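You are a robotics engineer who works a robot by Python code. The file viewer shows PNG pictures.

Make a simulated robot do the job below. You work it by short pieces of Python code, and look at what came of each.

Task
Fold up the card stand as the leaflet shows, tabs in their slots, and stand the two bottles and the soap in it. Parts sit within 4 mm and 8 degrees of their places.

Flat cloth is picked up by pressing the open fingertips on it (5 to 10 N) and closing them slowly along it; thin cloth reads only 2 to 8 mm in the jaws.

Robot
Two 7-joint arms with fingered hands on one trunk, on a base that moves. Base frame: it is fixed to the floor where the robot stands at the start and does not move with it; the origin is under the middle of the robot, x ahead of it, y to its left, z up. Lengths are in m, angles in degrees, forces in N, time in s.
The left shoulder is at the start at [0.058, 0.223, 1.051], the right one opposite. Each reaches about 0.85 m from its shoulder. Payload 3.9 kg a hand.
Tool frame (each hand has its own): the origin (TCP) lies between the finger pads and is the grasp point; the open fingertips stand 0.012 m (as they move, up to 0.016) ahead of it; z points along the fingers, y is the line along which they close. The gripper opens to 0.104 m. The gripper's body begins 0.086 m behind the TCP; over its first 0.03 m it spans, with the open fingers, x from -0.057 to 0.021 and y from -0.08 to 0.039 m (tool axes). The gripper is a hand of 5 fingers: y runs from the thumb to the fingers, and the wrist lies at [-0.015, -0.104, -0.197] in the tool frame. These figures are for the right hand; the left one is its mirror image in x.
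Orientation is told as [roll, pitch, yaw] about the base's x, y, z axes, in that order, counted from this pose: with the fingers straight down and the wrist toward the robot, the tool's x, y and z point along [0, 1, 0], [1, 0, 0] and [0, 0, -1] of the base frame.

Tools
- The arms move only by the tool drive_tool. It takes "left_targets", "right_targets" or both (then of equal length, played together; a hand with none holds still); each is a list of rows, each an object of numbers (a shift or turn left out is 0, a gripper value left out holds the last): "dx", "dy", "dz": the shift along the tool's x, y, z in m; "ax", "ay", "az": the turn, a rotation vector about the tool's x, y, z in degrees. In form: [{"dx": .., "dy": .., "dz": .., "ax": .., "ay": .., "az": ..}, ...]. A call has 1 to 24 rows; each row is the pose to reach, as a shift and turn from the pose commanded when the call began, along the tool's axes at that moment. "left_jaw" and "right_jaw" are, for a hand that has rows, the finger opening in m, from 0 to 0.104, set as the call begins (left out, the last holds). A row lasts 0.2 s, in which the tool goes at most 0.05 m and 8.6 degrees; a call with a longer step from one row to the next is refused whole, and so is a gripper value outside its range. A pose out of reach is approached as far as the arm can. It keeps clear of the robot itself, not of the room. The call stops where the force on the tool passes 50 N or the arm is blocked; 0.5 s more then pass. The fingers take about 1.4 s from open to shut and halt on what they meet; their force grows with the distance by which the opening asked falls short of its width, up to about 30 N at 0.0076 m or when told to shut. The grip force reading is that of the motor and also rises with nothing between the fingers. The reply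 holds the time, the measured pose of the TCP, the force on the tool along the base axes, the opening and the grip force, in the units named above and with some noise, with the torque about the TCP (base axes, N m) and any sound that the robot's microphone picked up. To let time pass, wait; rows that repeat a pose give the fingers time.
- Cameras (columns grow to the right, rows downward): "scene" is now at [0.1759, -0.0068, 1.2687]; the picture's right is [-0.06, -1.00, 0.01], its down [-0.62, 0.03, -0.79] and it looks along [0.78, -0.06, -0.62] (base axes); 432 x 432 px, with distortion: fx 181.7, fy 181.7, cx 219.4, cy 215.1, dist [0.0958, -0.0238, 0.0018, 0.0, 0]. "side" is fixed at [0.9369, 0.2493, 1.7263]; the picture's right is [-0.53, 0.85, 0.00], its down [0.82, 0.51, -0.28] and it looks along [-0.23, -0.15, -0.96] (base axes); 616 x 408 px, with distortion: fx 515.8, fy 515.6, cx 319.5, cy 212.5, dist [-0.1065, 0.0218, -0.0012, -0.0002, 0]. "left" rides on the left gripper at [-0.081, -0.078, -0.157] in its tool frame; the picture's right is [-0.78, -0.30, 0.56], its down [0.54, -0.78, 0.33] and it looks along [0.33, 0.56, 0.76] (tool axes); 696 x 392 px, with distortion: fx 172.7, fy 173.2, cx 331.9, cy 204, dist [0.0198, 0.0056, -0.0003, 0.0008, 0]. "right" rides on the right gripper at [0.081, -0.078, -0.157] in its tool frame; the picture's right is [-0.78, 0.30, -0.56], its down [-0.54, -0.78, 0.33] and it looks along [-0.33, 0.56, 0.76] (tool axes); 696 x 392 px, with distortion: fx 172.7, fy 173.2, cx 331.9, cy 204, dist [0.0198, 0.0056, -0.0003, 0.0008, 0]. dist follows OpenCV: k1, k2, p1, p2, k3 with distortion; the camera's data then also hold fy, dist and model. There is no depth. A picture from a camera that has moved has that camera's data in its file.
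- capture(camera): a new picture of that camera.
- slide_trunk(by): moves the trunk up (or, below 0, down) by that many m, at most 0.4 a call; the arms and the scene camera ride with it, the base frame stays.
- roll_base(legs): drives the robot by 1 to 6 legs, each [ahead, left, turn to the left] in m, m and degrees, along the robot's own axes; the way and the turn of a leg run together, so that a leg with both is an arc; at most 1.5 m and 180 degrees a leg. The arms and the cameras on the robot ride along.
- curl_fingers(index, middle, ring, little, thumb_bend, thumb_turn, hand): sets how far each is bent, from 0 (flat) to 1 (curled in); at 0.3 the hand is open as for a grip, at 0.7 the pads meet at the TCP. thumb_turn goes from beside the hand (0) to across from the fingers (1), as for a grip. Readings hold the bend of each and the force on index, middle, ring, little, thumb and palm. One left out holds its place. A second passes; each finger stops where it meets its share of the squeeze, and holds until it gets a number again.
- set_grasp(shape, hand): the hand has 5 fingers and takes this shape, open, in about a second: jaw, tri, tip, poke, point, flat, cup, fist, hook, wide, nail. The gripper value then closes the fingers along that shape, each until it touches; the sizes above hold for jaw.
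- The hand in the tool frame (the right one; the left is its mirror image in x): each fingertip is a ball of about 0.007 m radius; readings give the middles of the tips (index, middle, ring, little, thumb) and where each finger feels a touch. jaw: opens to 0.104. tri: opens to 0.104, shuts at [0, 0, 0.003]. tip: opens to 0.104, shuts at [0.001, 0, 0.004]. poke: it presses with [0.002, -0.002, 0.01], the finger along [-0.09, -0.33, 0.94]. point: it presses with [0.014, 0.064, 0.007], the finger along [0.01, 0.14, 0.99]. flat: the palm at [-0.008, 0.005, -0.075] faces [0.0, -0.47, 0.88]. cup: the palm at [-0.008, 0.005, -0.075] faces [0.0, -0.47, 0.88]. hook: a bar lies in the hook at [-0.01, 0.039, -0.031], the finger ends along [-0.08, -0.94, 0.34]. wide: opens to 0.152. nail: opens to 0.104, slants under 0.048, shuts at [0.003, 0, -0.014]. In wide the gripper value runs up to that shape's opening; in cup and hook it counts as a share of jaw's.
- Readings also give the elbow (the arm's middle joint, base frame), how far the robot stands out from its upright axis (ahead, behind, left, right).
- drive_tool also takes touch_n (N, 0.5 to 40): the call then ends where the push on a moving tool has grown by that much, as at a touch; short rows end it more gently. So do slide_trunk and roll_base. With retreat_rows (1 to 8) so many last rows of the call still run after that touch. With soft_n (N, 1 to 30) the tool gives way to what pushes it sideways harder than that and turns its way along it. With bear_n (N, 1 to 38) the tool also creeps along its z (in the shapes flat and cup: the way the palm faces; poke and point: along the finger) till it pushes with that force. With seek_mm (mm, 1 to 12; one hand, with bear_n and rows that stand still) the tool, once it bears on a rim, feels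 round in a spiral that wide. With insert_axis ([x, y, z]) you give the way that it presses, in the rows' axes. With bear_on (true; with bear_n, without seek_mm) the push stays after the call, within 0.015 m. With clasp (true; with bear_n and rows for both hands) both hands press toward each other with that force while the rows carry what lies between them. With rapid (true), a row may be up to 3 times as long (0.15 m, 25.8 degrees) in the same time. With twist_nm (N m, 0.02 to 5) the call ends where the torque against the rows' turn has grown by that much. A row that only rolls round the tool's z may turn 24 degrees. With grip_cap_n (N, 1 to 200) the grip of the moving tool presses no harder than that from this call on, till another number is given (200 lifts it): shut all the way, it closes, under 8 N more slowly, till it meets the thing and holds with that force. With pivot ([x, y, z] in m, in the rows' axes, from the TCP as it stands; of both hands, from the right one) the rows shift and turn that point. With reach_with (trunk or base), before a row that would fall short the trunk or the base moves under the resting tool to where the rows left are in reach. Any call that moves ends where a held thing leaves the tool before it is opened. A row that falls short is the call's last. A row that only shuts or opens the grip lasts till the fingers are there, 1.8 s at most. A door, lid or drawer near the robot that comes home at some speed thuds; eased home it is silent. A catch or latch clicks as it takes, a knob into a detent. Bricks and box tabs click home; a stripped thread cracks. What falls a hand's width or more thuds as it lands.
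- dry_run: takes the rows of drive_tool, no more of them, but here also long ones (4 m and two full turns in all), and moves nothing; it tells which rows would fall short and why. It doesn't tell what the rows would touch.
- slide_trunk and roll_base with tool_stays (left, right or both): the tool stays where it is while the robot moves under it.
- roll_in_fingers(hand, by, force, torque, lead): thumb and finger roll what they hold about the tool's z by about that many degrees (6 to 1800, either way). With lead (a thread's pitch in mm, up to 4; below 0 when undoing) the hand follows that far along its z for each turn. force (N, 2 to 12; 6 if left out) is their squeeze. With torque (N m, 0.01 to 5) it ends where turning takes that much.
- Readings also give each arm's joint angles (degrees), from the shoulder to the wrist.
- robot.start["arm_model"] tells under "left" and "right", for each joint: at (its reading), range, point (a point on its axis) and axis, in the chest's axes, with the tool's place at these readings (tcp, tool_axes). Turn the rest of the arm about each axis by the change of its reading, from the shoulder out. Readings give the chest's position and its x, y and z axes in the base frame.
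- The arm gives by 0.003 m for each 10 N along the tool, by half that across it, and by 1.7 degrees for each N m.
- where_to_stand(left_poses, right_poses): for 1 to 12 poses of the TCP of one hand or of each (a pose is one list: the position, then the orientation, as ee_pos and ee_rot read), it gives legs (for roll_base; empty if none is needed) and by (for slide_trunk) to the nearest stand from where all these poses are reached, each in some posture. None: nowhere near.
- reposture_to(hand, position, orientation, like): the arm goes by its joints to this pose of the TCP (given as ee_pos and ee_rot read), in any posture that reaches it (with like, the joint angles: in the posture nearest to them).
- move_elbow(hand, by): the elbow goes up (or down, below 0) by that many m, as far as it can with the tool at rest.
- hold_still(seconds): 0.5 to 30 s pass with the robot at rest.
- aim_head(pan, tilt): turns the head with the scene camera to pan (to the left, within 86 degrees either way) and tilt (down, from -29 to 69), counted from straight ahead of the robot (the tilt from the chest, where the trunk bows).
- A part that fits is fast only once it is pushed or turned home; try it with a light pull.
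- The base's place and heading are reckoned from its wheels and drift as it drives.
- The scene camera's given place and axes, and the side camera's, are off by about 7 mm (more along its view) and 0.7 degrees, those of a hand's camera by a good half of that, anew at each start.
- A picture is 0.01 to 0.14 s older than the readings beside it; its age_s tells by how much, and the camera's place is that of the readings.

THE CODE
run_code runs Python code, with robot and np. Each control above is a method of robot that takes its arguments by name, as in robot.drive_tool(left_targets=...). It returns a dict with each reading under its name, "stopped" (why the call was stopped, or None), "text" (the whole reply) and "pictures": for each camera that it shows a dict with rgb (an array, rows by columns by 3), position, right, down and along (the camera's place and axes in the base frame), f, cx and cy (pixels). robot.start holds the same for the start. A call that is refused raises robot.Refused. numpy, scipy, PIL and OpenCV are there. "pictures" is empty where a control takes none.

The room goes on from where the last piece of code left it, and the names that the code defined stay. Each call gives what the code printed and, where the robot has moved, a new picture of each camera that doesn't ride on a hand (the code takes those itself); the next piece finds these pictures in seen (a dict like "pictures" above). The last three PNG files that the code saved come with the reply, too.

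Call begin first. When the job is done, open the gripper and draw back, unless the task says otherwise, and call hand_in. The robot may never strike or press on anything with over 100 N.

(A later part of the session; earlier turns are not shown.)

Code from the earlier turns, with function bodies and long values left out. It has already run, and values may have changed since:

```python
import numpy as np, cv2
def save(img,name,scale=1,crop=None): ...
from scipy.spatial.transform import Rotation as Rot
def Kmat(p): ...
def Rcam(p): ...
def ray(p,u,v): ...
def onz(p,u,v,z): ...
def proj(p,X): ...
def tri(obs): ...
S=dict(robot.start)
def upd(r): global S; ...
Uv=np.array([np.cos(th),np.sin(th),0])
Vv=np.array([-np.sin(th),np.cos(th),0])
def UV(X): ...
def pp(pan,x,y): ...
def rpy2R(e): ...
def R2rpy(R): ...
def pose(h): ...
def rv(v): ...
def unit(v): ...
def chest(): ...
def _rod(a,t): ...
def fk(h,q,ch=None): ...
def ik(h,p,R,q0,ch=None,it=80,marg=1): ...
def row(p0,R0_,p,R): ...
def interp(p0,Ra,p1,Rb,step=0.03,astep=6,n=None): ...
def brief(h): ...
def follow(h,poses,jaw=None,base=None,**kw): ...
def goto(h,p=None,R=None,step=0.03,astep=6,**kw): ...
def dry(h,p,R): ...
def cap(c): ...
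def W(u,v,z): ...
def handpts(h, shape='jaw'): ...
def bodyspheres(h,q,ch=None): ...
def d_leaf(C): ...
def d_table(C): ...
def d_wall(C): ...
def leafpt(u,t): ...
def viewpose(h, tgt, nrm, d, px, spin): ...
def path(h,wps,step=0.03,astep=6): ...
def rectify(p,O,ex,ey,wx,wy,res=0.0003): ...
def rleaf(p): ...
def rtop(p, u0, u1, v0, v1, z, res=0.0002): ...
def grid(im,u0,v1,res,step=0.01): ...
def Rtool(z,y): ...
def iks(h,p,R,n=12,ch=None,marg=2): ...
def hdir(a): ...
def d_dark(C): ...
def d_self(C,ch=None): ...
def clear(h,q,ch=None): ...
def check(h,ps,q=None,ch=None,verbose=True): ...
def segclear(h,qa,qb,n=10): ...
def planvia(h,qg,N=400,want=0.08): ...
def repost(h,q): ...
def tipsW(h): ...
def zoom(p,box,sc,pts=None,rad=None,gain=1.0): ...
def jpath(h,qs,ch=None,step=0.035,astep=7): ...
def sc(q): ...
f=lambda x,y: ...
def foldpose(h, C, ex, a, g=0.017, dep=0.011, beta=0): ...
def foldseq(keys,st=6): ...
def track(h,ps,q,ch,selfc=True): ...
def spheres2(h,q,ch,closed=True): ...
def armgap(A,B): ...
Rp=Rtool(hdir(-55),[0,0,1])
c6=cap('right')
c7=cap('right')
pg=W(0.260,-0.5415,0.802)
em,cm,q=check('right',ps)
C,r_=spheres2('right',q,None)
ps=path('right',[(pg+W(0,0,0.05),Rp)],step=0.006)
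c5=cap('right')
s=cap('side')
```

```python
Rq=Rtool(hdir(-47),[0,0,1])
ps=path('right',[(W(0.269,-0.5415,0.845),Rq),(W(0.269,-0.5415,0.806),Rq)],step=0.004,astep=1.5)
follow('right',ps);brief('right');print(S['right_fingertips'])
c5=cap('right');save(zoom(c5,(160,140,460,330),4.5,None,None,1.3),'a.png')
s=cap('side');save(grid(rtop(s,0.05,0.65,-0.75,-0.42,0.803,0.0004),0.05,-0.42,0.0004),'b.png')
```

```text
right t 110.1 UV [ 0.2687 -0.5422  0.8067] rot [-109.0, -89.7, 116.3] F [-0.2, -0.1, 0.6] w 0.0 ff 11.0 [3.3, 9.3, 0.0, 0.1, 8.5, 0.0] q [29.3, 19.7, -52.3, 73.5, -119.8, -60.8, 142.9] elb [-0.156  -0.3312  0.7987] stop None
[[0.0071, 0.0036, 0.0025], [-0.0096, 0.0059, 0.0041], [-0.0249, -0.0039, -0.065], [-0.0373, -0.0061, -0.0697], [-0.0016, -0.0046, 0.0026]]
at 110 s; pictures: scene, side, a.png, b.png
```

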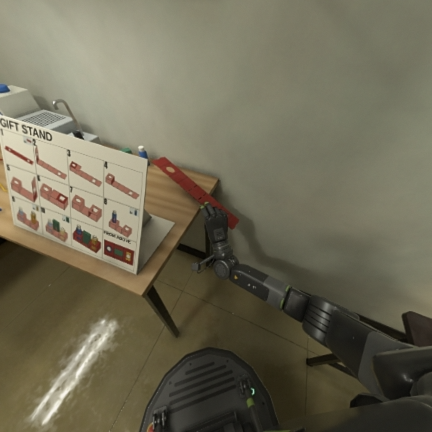

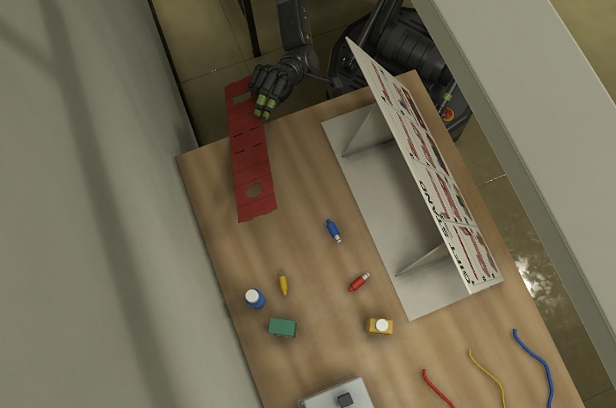

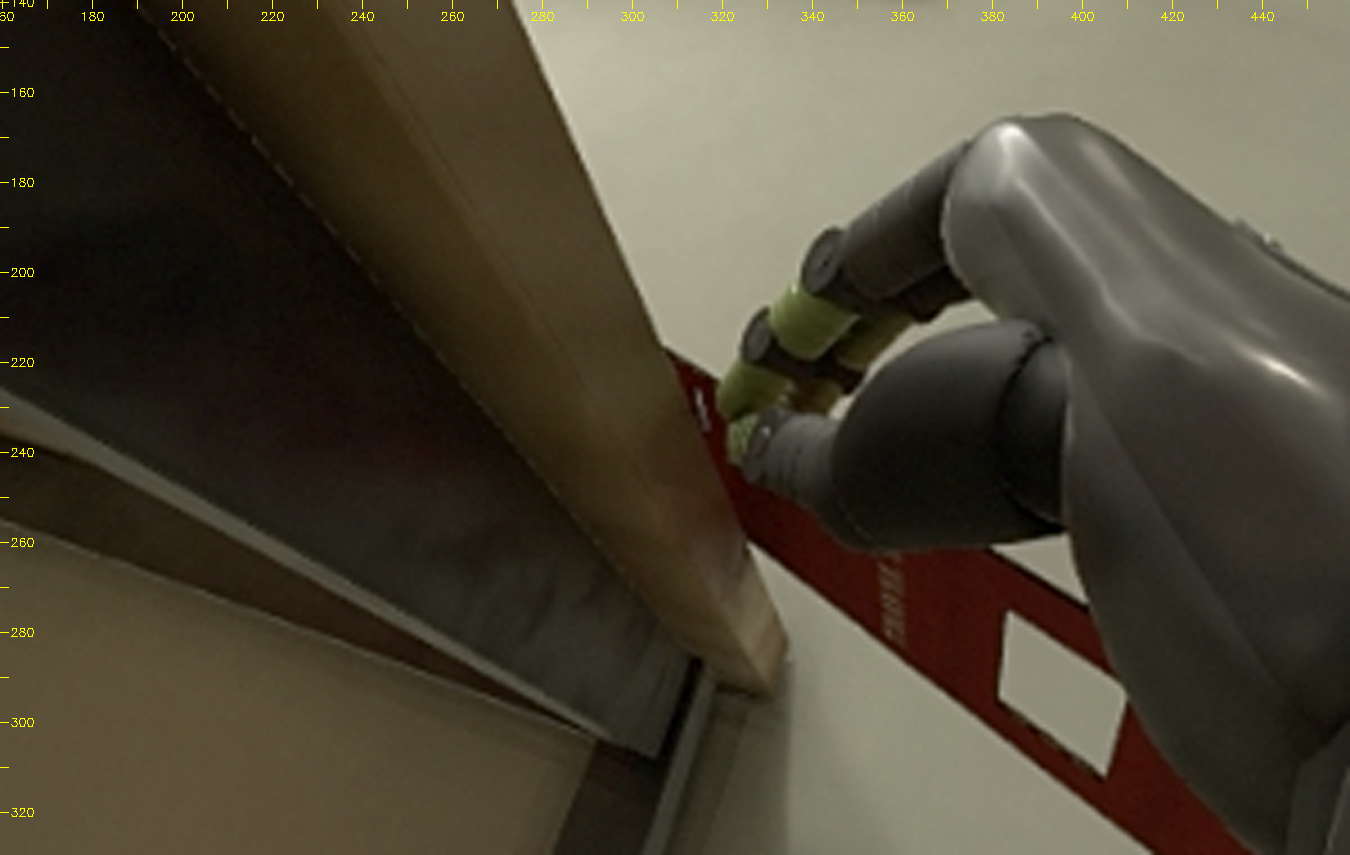

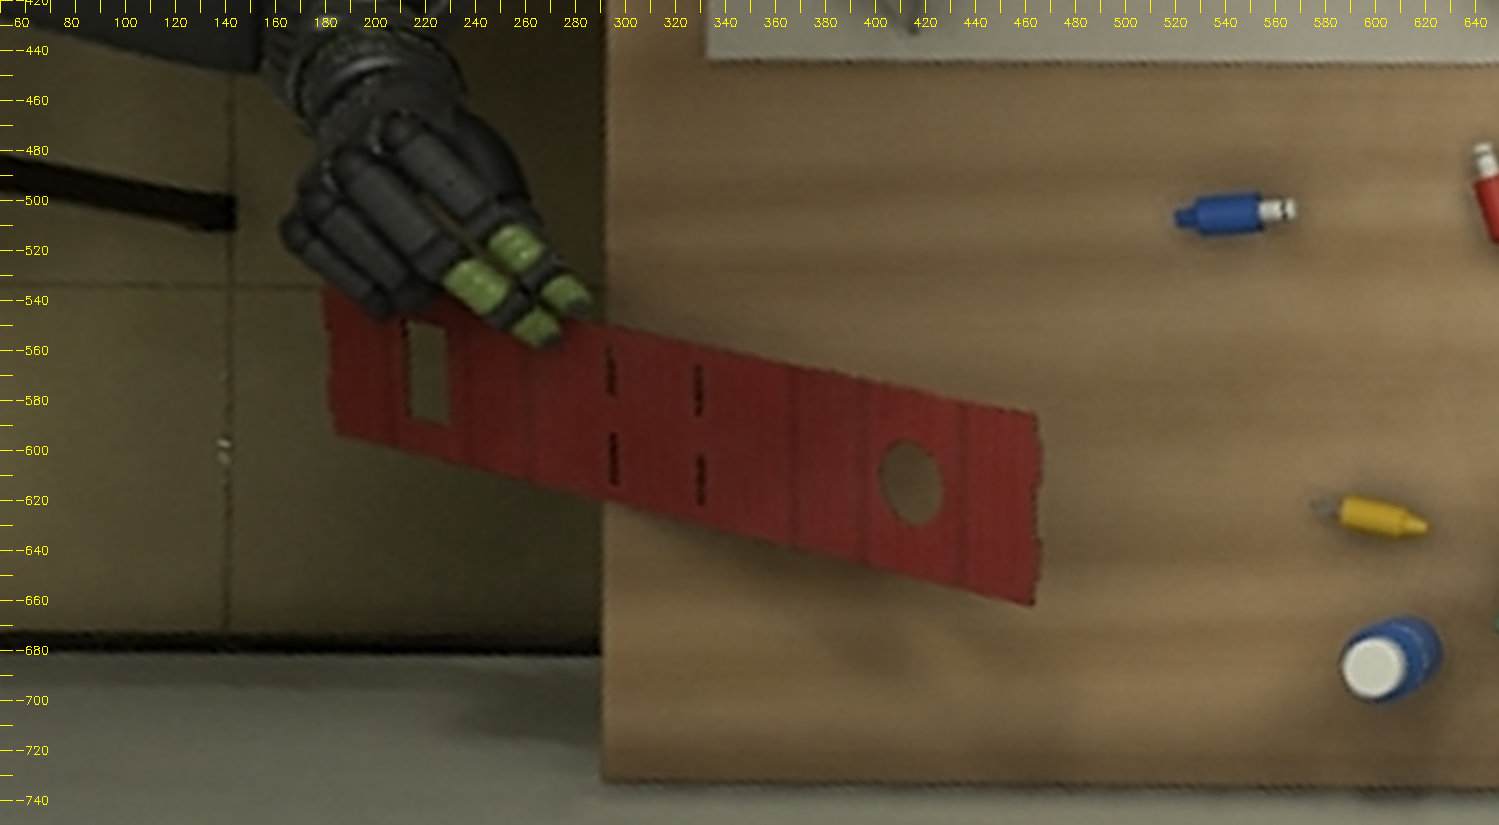

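```python
from scipy.optimize import least_squares
HW=0.0355;HL=0.189
def fitcard(obs,x0):
    # obs: (picture,(s,t) on the card,(u,v)); s toward the round end, t to its left
    def res(x):
        R=Rot.from_rotvec(x[3:]).as_matrix();out=[]
        for p,st,uv in obs: out+=list(proj(p,x[:3]+R@np.array([st[0],st[1],0]))[0]-uv)
        return np.array(out)
    o=least_squares(res,x0);return o.x[:3],Rot.from_rotvec(o.x[3:]).as_matrix(),o.fun
def sideuv(s,u,v,z=0.803): return proj(s,W(u/1000,v/1000,z))[0]
obs=[(s,(HL,HW),sideuv(s,465,-586)),(s,(HL,-HW),sideuv(s,463.5,-662)),(s,(-HL,-HW),sideuv(s,184,-593)),
     (s,(-.024,.0285),sideuv(s,294,-558)),(s,(-.024,-.0285),sideuv(s,296,-614)),(s,(.024,.0285),sideuv(s,329,-566)),(s,(.024,-.0285),sideuv(s,331,-622))]
RU=np.array([Uv,Vv,[0,0,1]]).T
for roll in(-20,20):
    x0=np.r_[W(0.31,-0.59,0.83),Rot.from_matrix(RU@rv([0,-28,0])@rv([roll,0,0])).as_rotvec()]
    c_,R_c,f_=fitcard(obs,x0);print(UV(c_),(RU.T@R_c).T,f_.round(1))
    cr=np.array([c_+R_c@np.array([a_*HL,b_*HW,0]) for a_ in(1,-1) for b_ in(1,-1)])
    print([UV(x).round(3).tolist() for x in cr])
sc_=cap('scene');save(zoom(sc_,(140,140,260,260),8,cr),'a.png')
```

```text
[ 0.3183 -0.5905  0.8159] [[ 0.9092 -0.1761  0.3773]
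 [ 0.0873  0.9667  0.2407]
 [-0.4071 -0.1859  0.8943]] [-0.2 -0.   0.2  0.1 -0.   0.1 -0.  -0.1  0.  -0.3  0.3  0.2 -0.2 -0. ]
[[0.493, -0.589, 0.896], [0.487, -0.658, 0.879], [0.15, -0.523, 0.753], [0.143, -0.591, 0.736]]
[ 0.3183 -0.5905  0.8159] [[ 0.9092 -0.1761  0.3773]
 [ 0.0873  0.9667  0.2407]
 [-0.4071 -0.1859  0.8943]] [-0.2 -0.   0.2  0.1 -0.   0.1 -0.  -0.1  0.  -0.3  0.3  0.2 -0.2 -0. ]
[[0.493, -0.589, 0.896], [0.487, -0.658, 0.879], [0.15, -0.523, 0.753], [0.143, -0.591, 0.736]]
at 110 s; pictures: a.png
```

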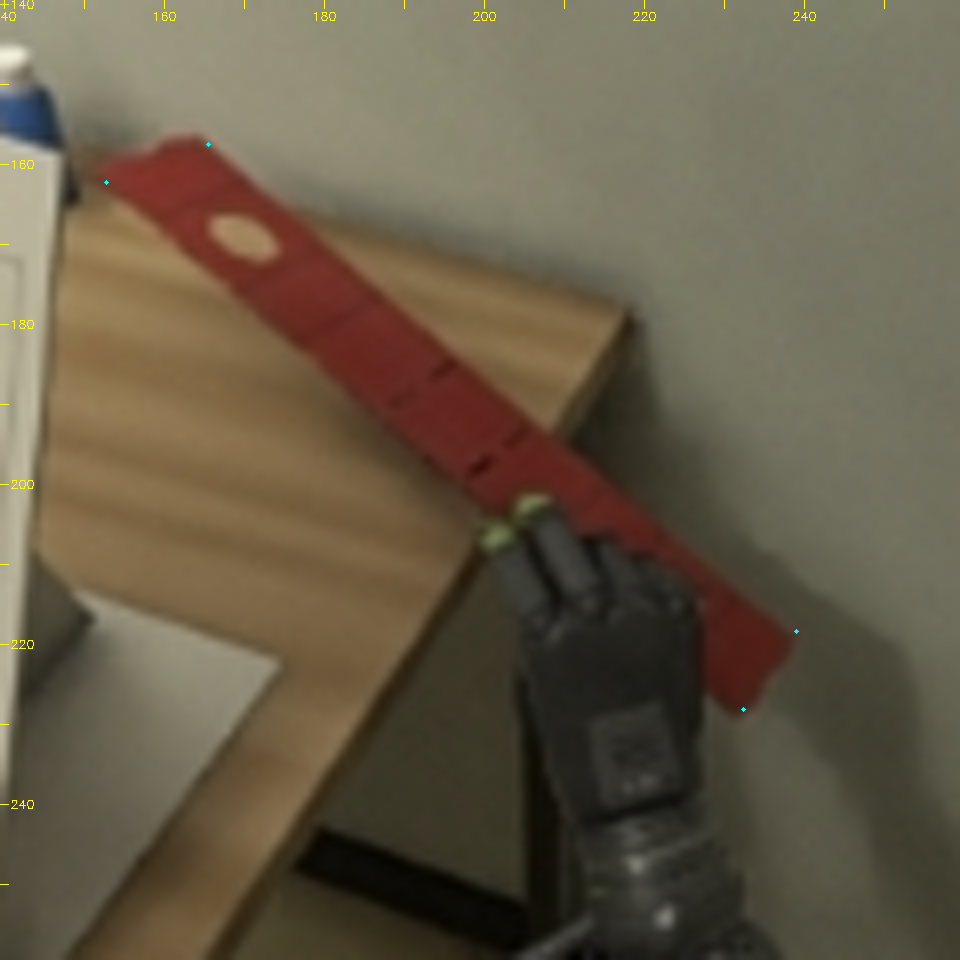

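```python
p,R=pose('right');piv=p+R@np.array([-0.005,0.001,0.003])
ax=unit(np.cross(R_c[:,2],[0,0,1]))
def about(p,R,piv,ax,deg,shift=np.zeros(3),n=10):
    return [(piv+rv(ax*deg*k/n)@(p-piv)+np.array(shift)*k/n,rv(ax*deg*k/n)@R) for k in range(1,n+1)]
ps=about(p,R,piv,ax,25,[0,0,-0.002],14);em,cm,q=check('right',ps)
if em<0.003 and cm.min()>0.0:
    follow('right',ps);brief('right');print(S['right_fingertips'])
    c5=cap('right');save(zoom(c5,(160,140,460,330),4.5,None,None,1.3),'a.png')
    s=cap('side');save(grid(rtop(s,0.05,0.65,-0.75,-0.42,0.803,0.0004),0.05,-0.42,0.0004),'b.png')
```

```text
check right err 0.0002 clear leaf/table/wall/dark/self [0.1497 0.0128 0.1687 0.104  0.1489] q [  29.   28.  -51.   85. -118.  -41.  123.]
right t 113.1 UV [ 0.2682 -0.5421  0.8031] rot [-72.0, -64.9, 79.3] F [0.4, 0.0, 1.3] w 0.0 ff 12.2 [0.0, 7.7, 0.0, 0.0, 9.1, 0.1] q [28.0, 27.6, -50.4, 85.1, -118.6, -41.2, 123.2] elb [-0.1973 -0.3461  0.8089] stop None
[[0.0059, 0.0021, 0.0023], [-0.0096, 0.0059, 0.0041], [-0.0249, -0.0039, -0.065], [-0.0373, -0.0061, -0.0697], [-0.0016, -0.0046, 0.0026]]
at 113 s; pictures: scene, side, a.png, b.png
```

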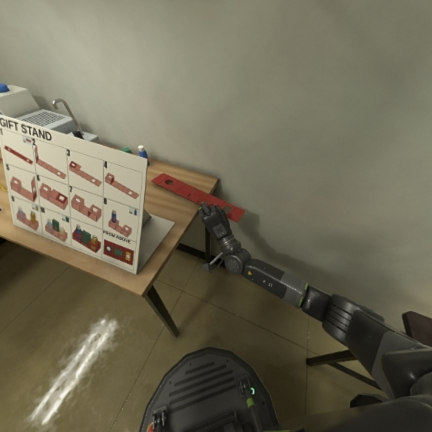

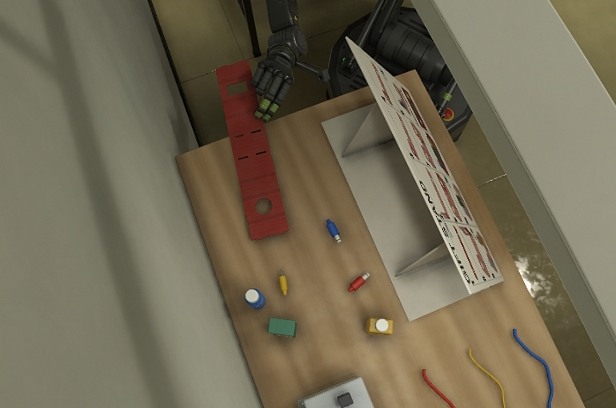

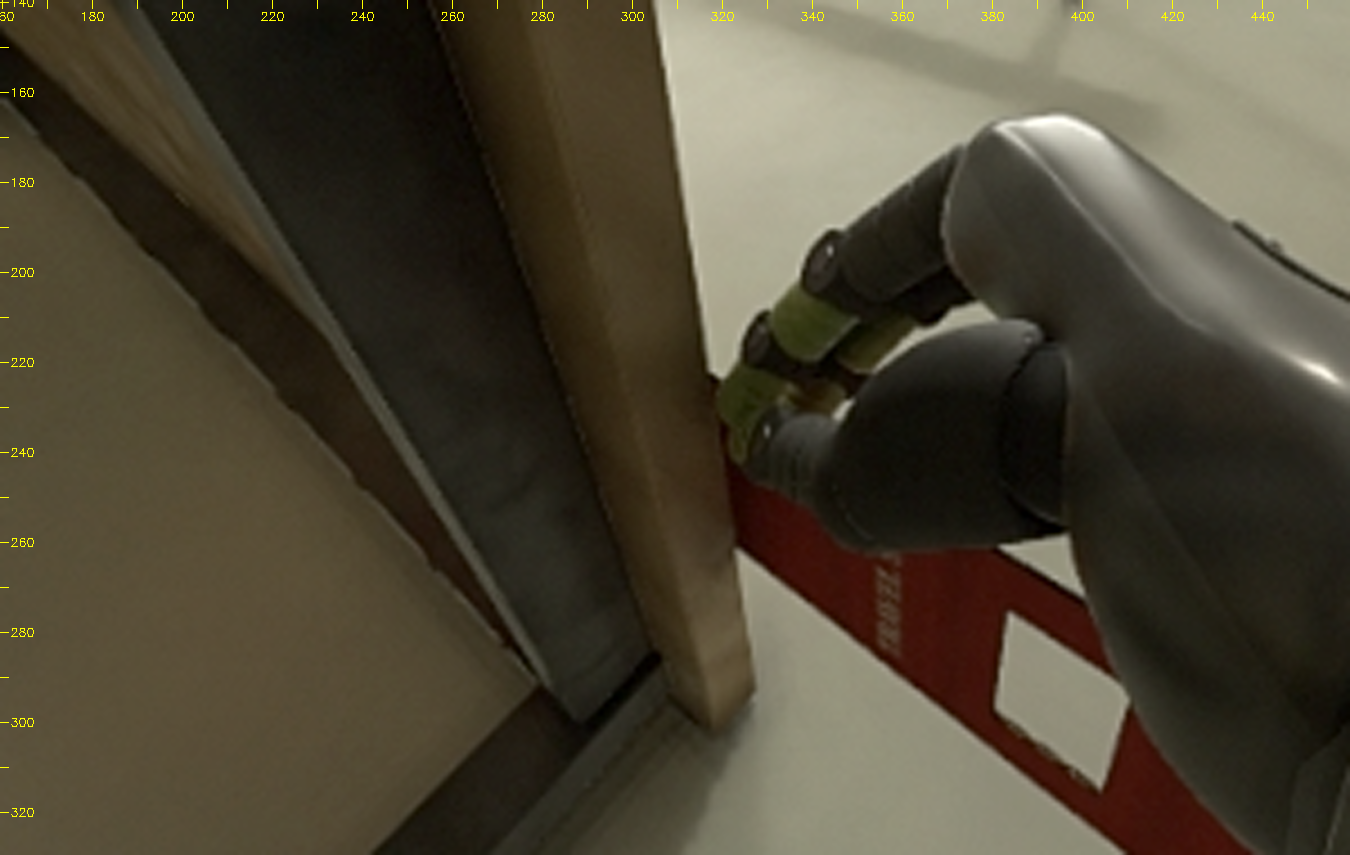

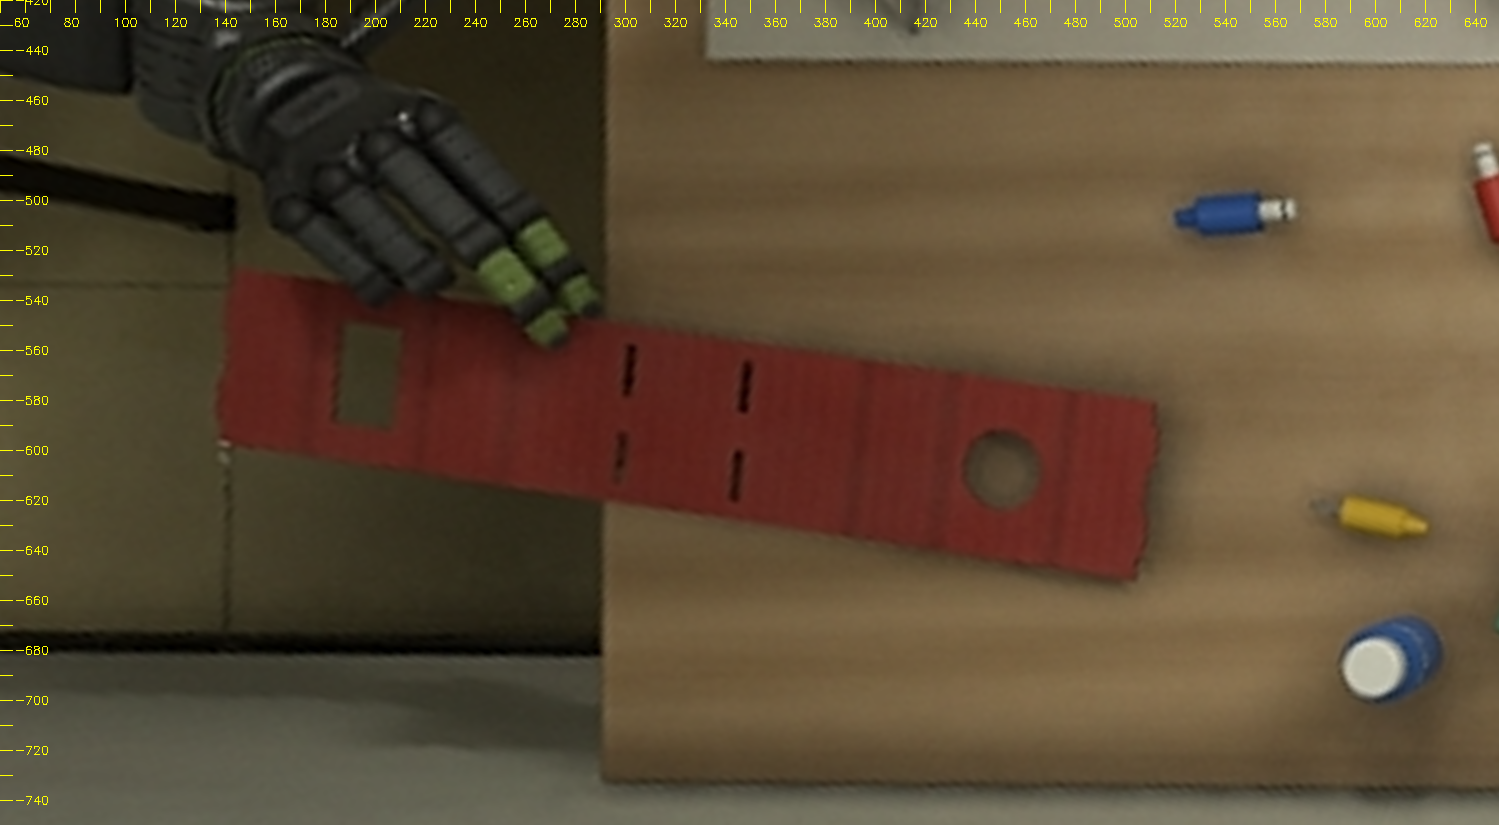

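```python
r=upd(robot.drive_tool(right_targets=[{}]*3,right_jaw=0.006))
r=upd(robot.drive_tool(right_targets=[{}]*3,right_jaw=0.018));brief('right');print(S['right_fingertips'])
p,R=pose('right');goto('right',p-0.04*R[:,2],R,step=0.008);brief('right')
s=cap('side');save(grid(rtop(s,0.05,0.65,-0.75,-0.42,0.803,0.0004),0.05,-0.42,0.0004),'b.png')
```

```text
right t 116.1 UV [ 0.2683 -0.5423  0.8029] rot [-71.9, -64.9, 79.2] F [-1.0, -0.4, -0.3] w 0.0172 ff 0.0 [0.0, 0.0, 0.1, 0.0, 0.0, 0.0] q [28.0, 27.6, -50.4, 85.1, -118.6, -41.1, 123.2] elb [-0.1973 -0.3461  0.8089] stop None
[[0.0083, 0.0161, 0.0048], [-0.0081, 0.0156, 0.003], [-0.0254, -0.0067, -0.0544], [-0.0356, -0.0081, -0.0612], [-0.0002, -0.016, 0.0036]]
right t 117.7 UV [ 0.2418 -0.5117  0.8084] rot [-71.9, -64.9, 79.2] F [-0.2, 0.3, 0.0] w 0.0172 ff 0.1 [0.1, 0.0, 0.0, 0.0, 0.1, 0.1] q [22.0, 31.0, -48.9, 94.0, -116.6, -41.1, 118.1] elb [-0.2271 -0.332   0.8097] stop None
at 118 s; pictures: scene, side, b.png
```

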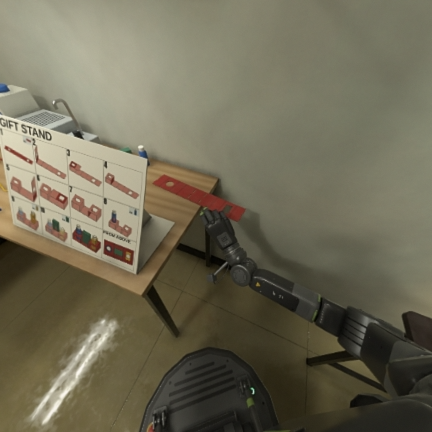

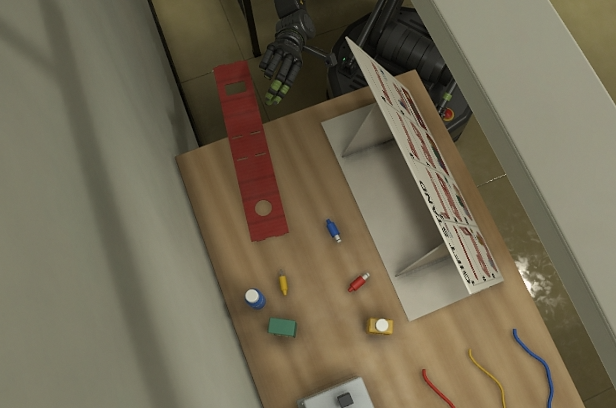

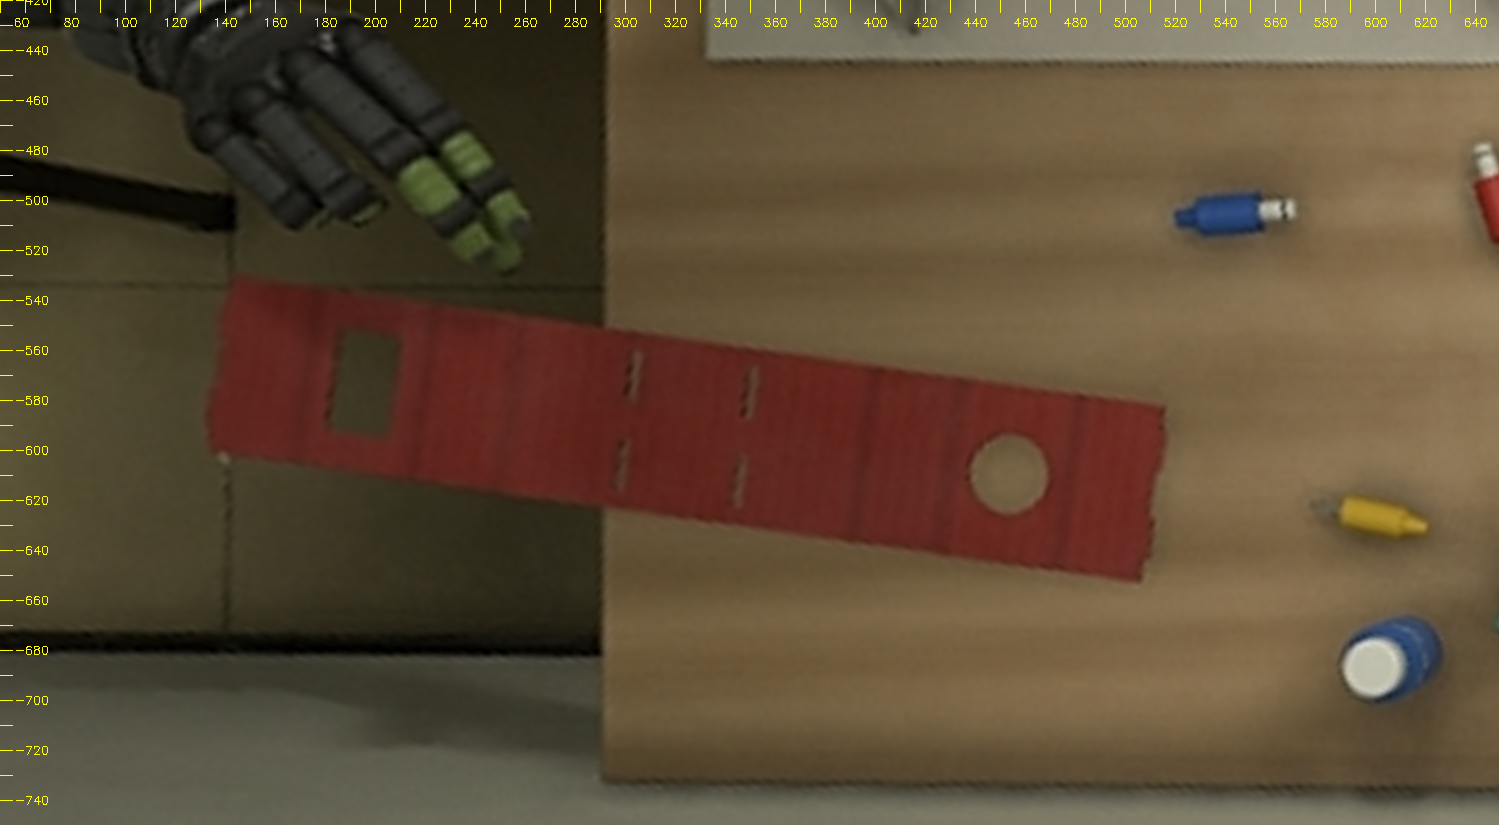

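```python
T=tipsW('right');uv=proj(s,T[0])[0].astype(int)
save(zoom(s,(uv[0]-45,uv[1]-45,uv[0]+35,uv[1]+35),12,T,0.007,1.4),'a.png')
Rq=Rtool(hdir(-48),[0,0,1])
ec=hdir(-8);et=hdir(82)
corner=W(0.143-0.005,-0.531+0.003,0.802)
pg=corner+0.019*ec-0.026*et-0.003*Rq[:,2];print(UV(pg))
p,R=pose('right')
ps=path('right',[(p+W(-0.02,0.04,0),R),(W(0.13,-0.46,0.802),Rq),(pg-0.055*Rq[:,2],Rq)],step=0.015);em,cm,q=check('right',ps)
```

```text
[ 0.1512 -0.5542  0.802 ]
check right err 0.0 clear leaf/table/wall/dark/self [0.1446 0.0556 0.197  0.0277 0.1677] q [  11.   40.  -48.   95. -119.  -67.  144.]
at 118 s; pictures: a.png
```

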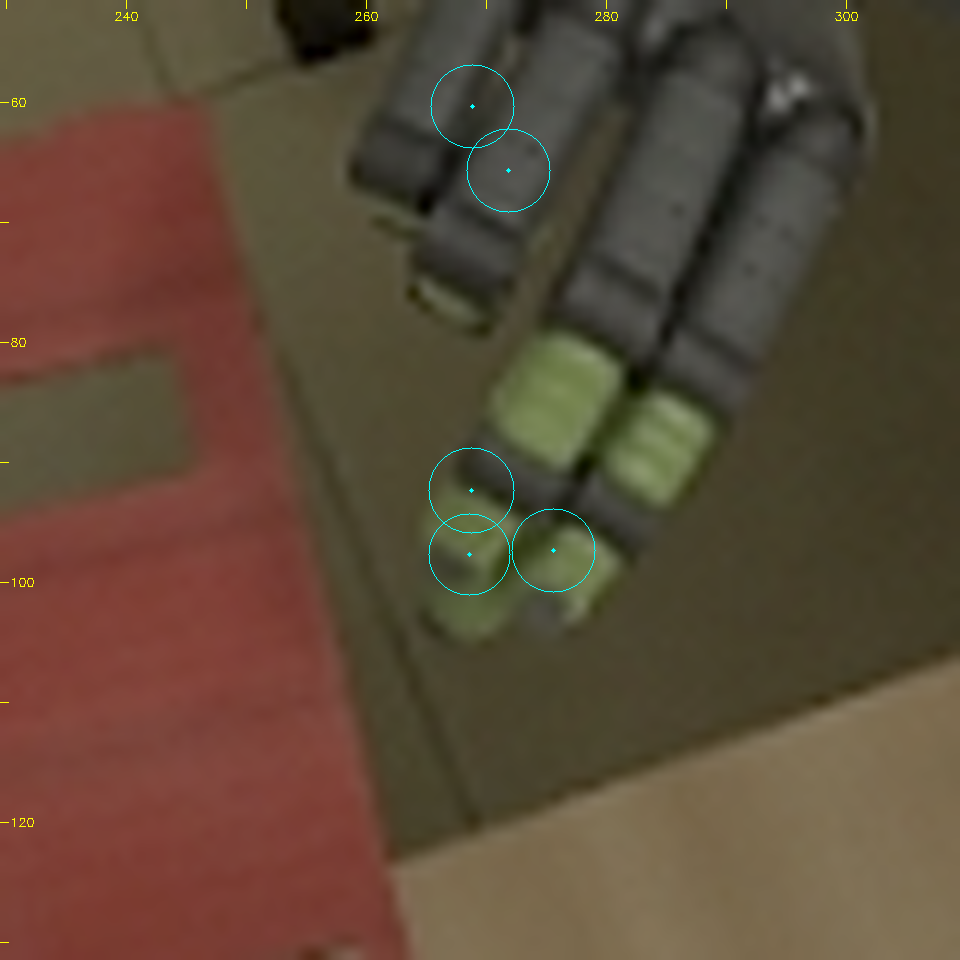

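```python
follow('right',ps,jaw=0.04);brief('right')
c8=cap('right')
goto('right',pg,Rq,step=0.008);goto('right',pg,Rq);brief('right')
c9=cap('right');save(np.vstack([zoom(c8,(180,160,420,290),5,None,None,1.3),zoom(c9,(180,160,420,290),5,None,None,1.3)]),'a.png')
s=cap('side');save(grid(rtop(s,0.05,0.35,-0.65,-0.47,0.803,0.0002),0.05,-0.47,0.0002),'b.png')
```

```text
right t 121.1 UV [ 0.1142 -0.5149  0.8014] rot [-113.4, -89.9, 120.1] F [0.4, -0.6, 0.1] w 0.0391 ff 0.0 [0.0, 0.0, 0.0, 0.0, 0.1, 0.1] q [11.1, 40.1, -47.9, 94.5, -118.8, -67.5, 144.5] elb [-0.2964 -0.3119  0.8215] stop None
right t 123.5 UV [ 0.149  -0.5567  0.802 ] rot [66.2, -89.5, -59.8] F [0.4, 0.5, 0.1] w 0.0391 ff 0.1 [0.0, 0.0, 0.0, 0.0, 0.1, 0.0] q [18.8, 35.5, -48.2, 86.4, -117.7, -64.2, 147.2] elb [-0.2569 -0.3242  0.8157] stop None
at 123 s; pictures: scene, side, a.png, b.png
```

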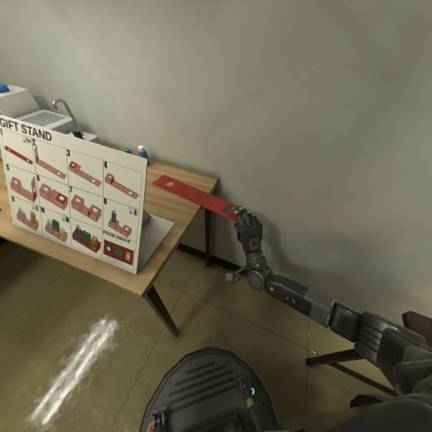

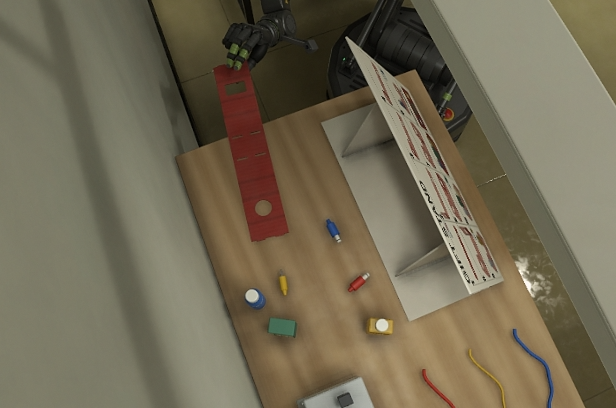

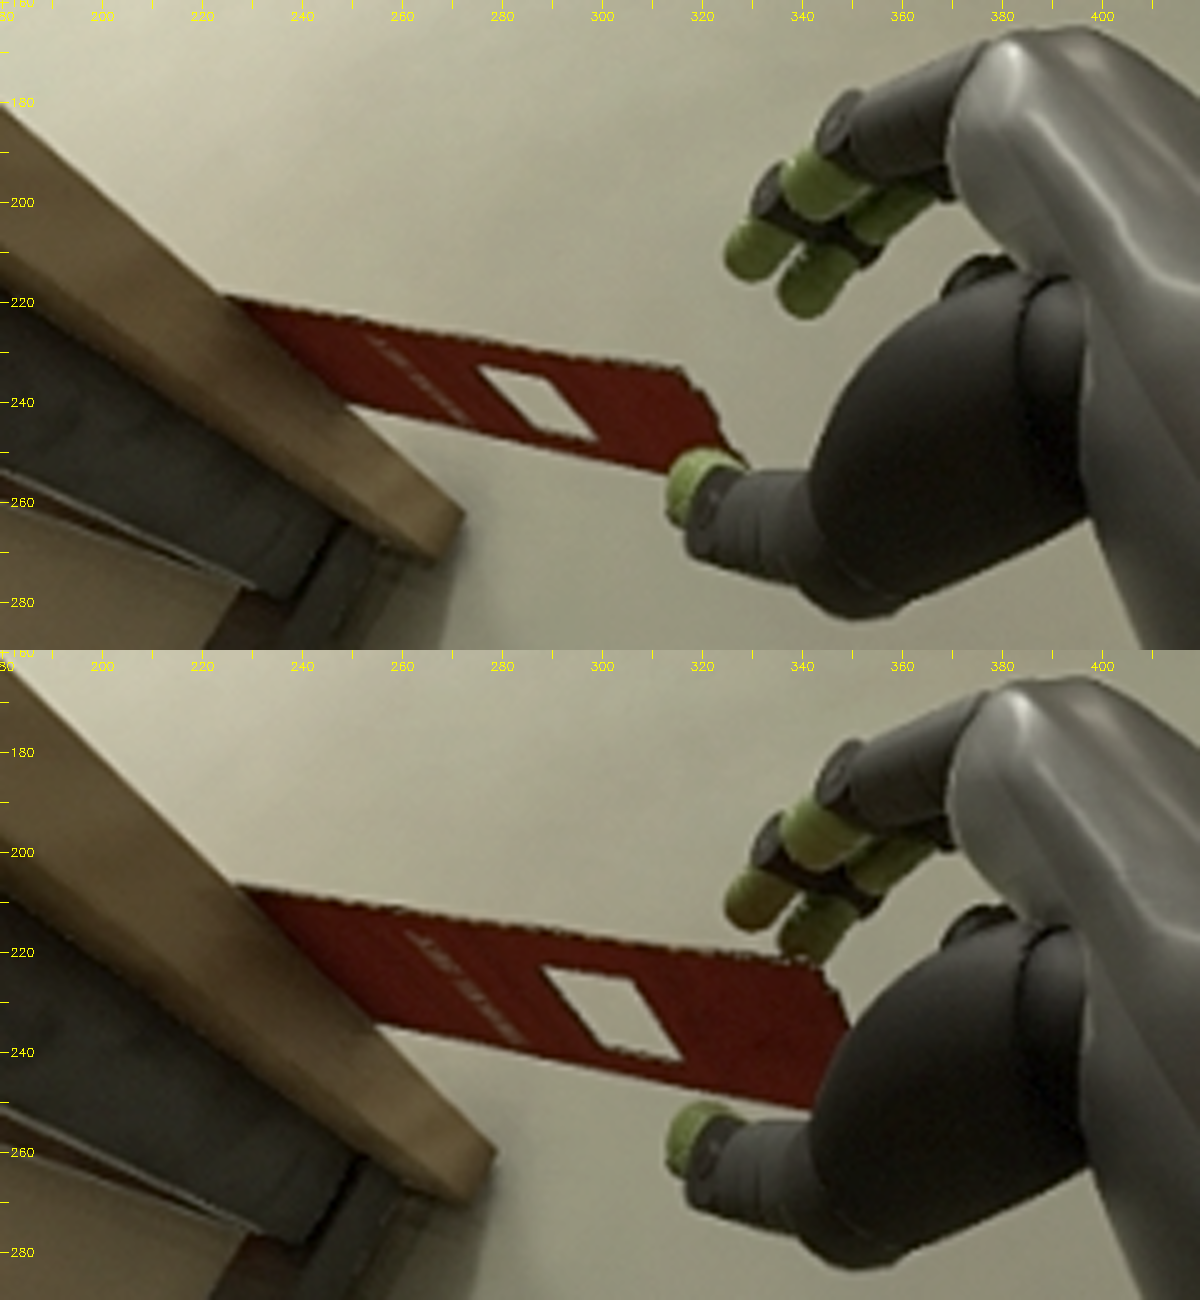

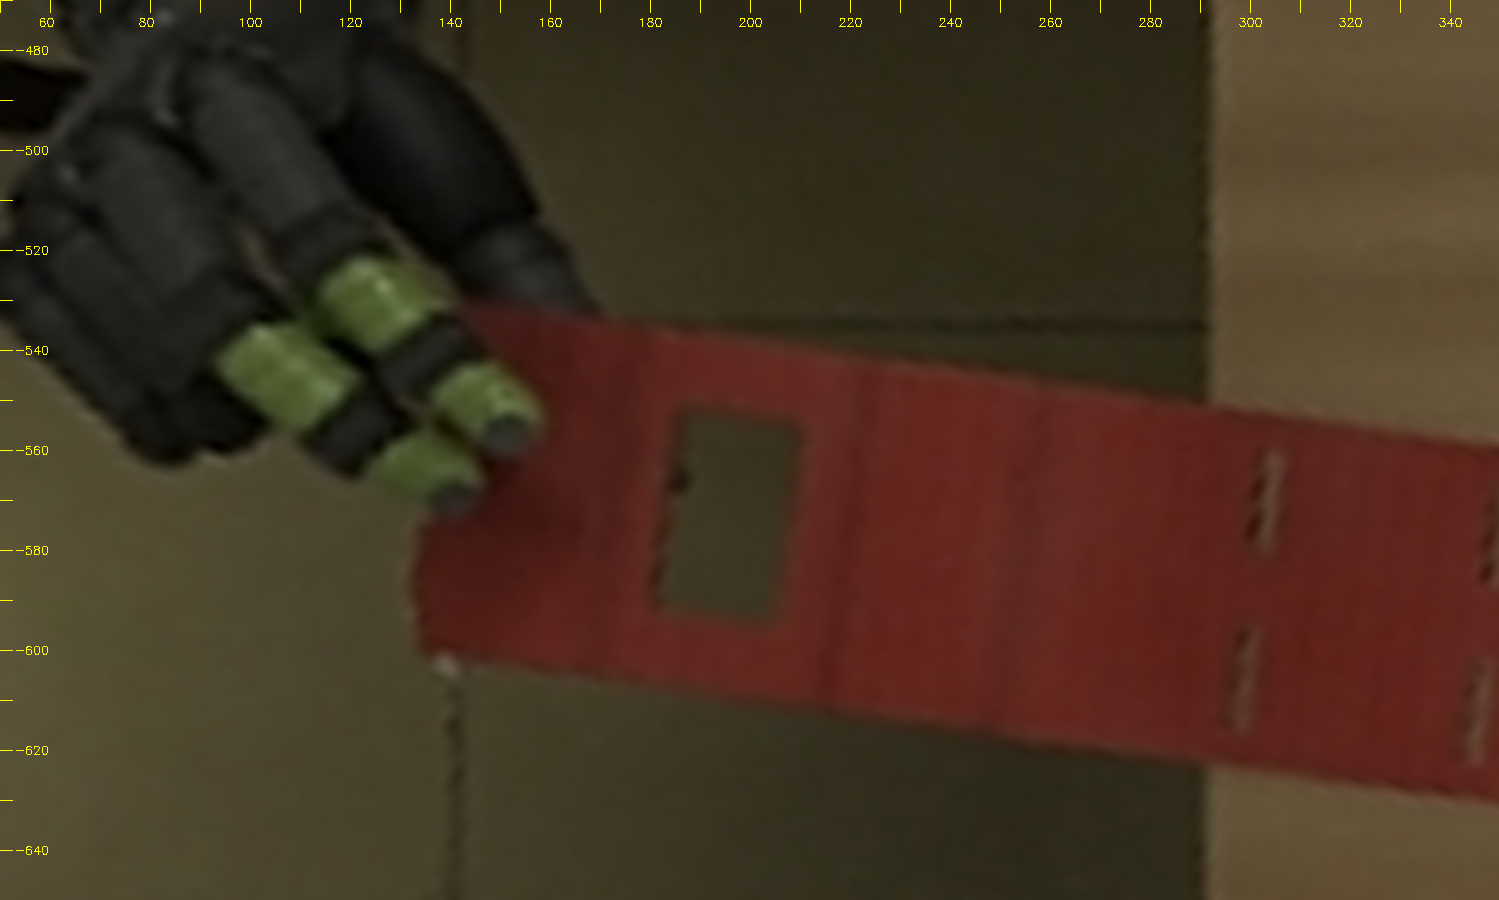

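```python
r=upd(robot.drive_tool(right_targets=[{}]*2,right_jaw=0.012,grip_cap_n=18));brief('right')
r=upd(robot.drive_tool(right_targets=[{}]*4,right_jaw=0.0,grip_cap_n=18));brief('right');print(S['right_fingertips'])
c8=cap('right')
p,R=pose('right')
ps=path('right',[(p+0.04*ec,R),(p+0.04*ec+[0,0,0.03],R)],step=0.006);check('right',ps)
follow('right',ps);brief('right');print(S['right_fingertips'])
c9=cap('right');save(np.vstack([zoom(c8,(180,160,420,290),5,None,None,1.3),zoom(c9,(180,160,420,290),5,None,None,1.3)]),'a.png')
s=cap('side');save(grid(rtop(s,0.05,0.65,-0.75,-0.42,0.83,0.0004),0.05,-0.42,0.0004),'b.png')
```

```text
right t 125.6 UV [ 0.1508 -0.5548  0.8016] rot [70.0, -89.8, -63.8] F [0.0, -0.3, 0.1] w 0.0138 ff 0.0 [0.0, 0.0, 0.0, 0.0, 0.0, 0.0] q [18.8, 35.5, -48.3, 86.3, -118.0, -64.3, 147.0] elb [-0.2569 -0.3242  0.8157] stop None
right t 127.3 UV [ 0.1509 -0.5549  0.8016] rot [76.1, -89.7, -69.8] F [0.8, -0.6, -0.3] w 0.0002 ff 18.0 [7.6, 8.8, 0.1, 0.0, 16.5, 0.0] q [18.8, 35.5, -48.3, 86.3, -118.0, -64.3, 147.0] elb [-0.2569 -0.3242  0.8157] stop None
[[0.0097, 0.0066, 0.0032], [-0.0069, 0.0051, 0.003], [-0.025, -0.007, -0.0621], [-0.0363, -0.0076, -0.0673], [0.0003, -0.0057, 0.0019]]
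check right err 0.0002 clear leaf/table/wall/dark/self [0.2024 0.0889 0.1496 0.0598 0.181 ] q [  23.   32.  -47.   87. -116.  -59.  143.]
right t 130.3 UV [ 0.19   -0.5618  0.8321] rot [61.6, -89.8, -55.4] F [-0.6, 0.5, -0.6] w 0.0008 ff 18.1 [8.1, 7.9, 0.0, 0.0, 15.9, 0.1] q [22.2, 31.6, -46.4, 87.8, -116.5, -58.0, 142.6] elb [-0.2295 -0.3328  0.8109] stop None
[[0.0091, 0.0059, 0.0043], [-0.0119, 0.0046, 0.0034], [-0.0255, -0.0039, -0.0646], [-0.0372, -0.0058, -0.0711], [0.0005, -0.006, 0.0015]]
at 130 s; pictures: scene, side, a.png, b.png
```

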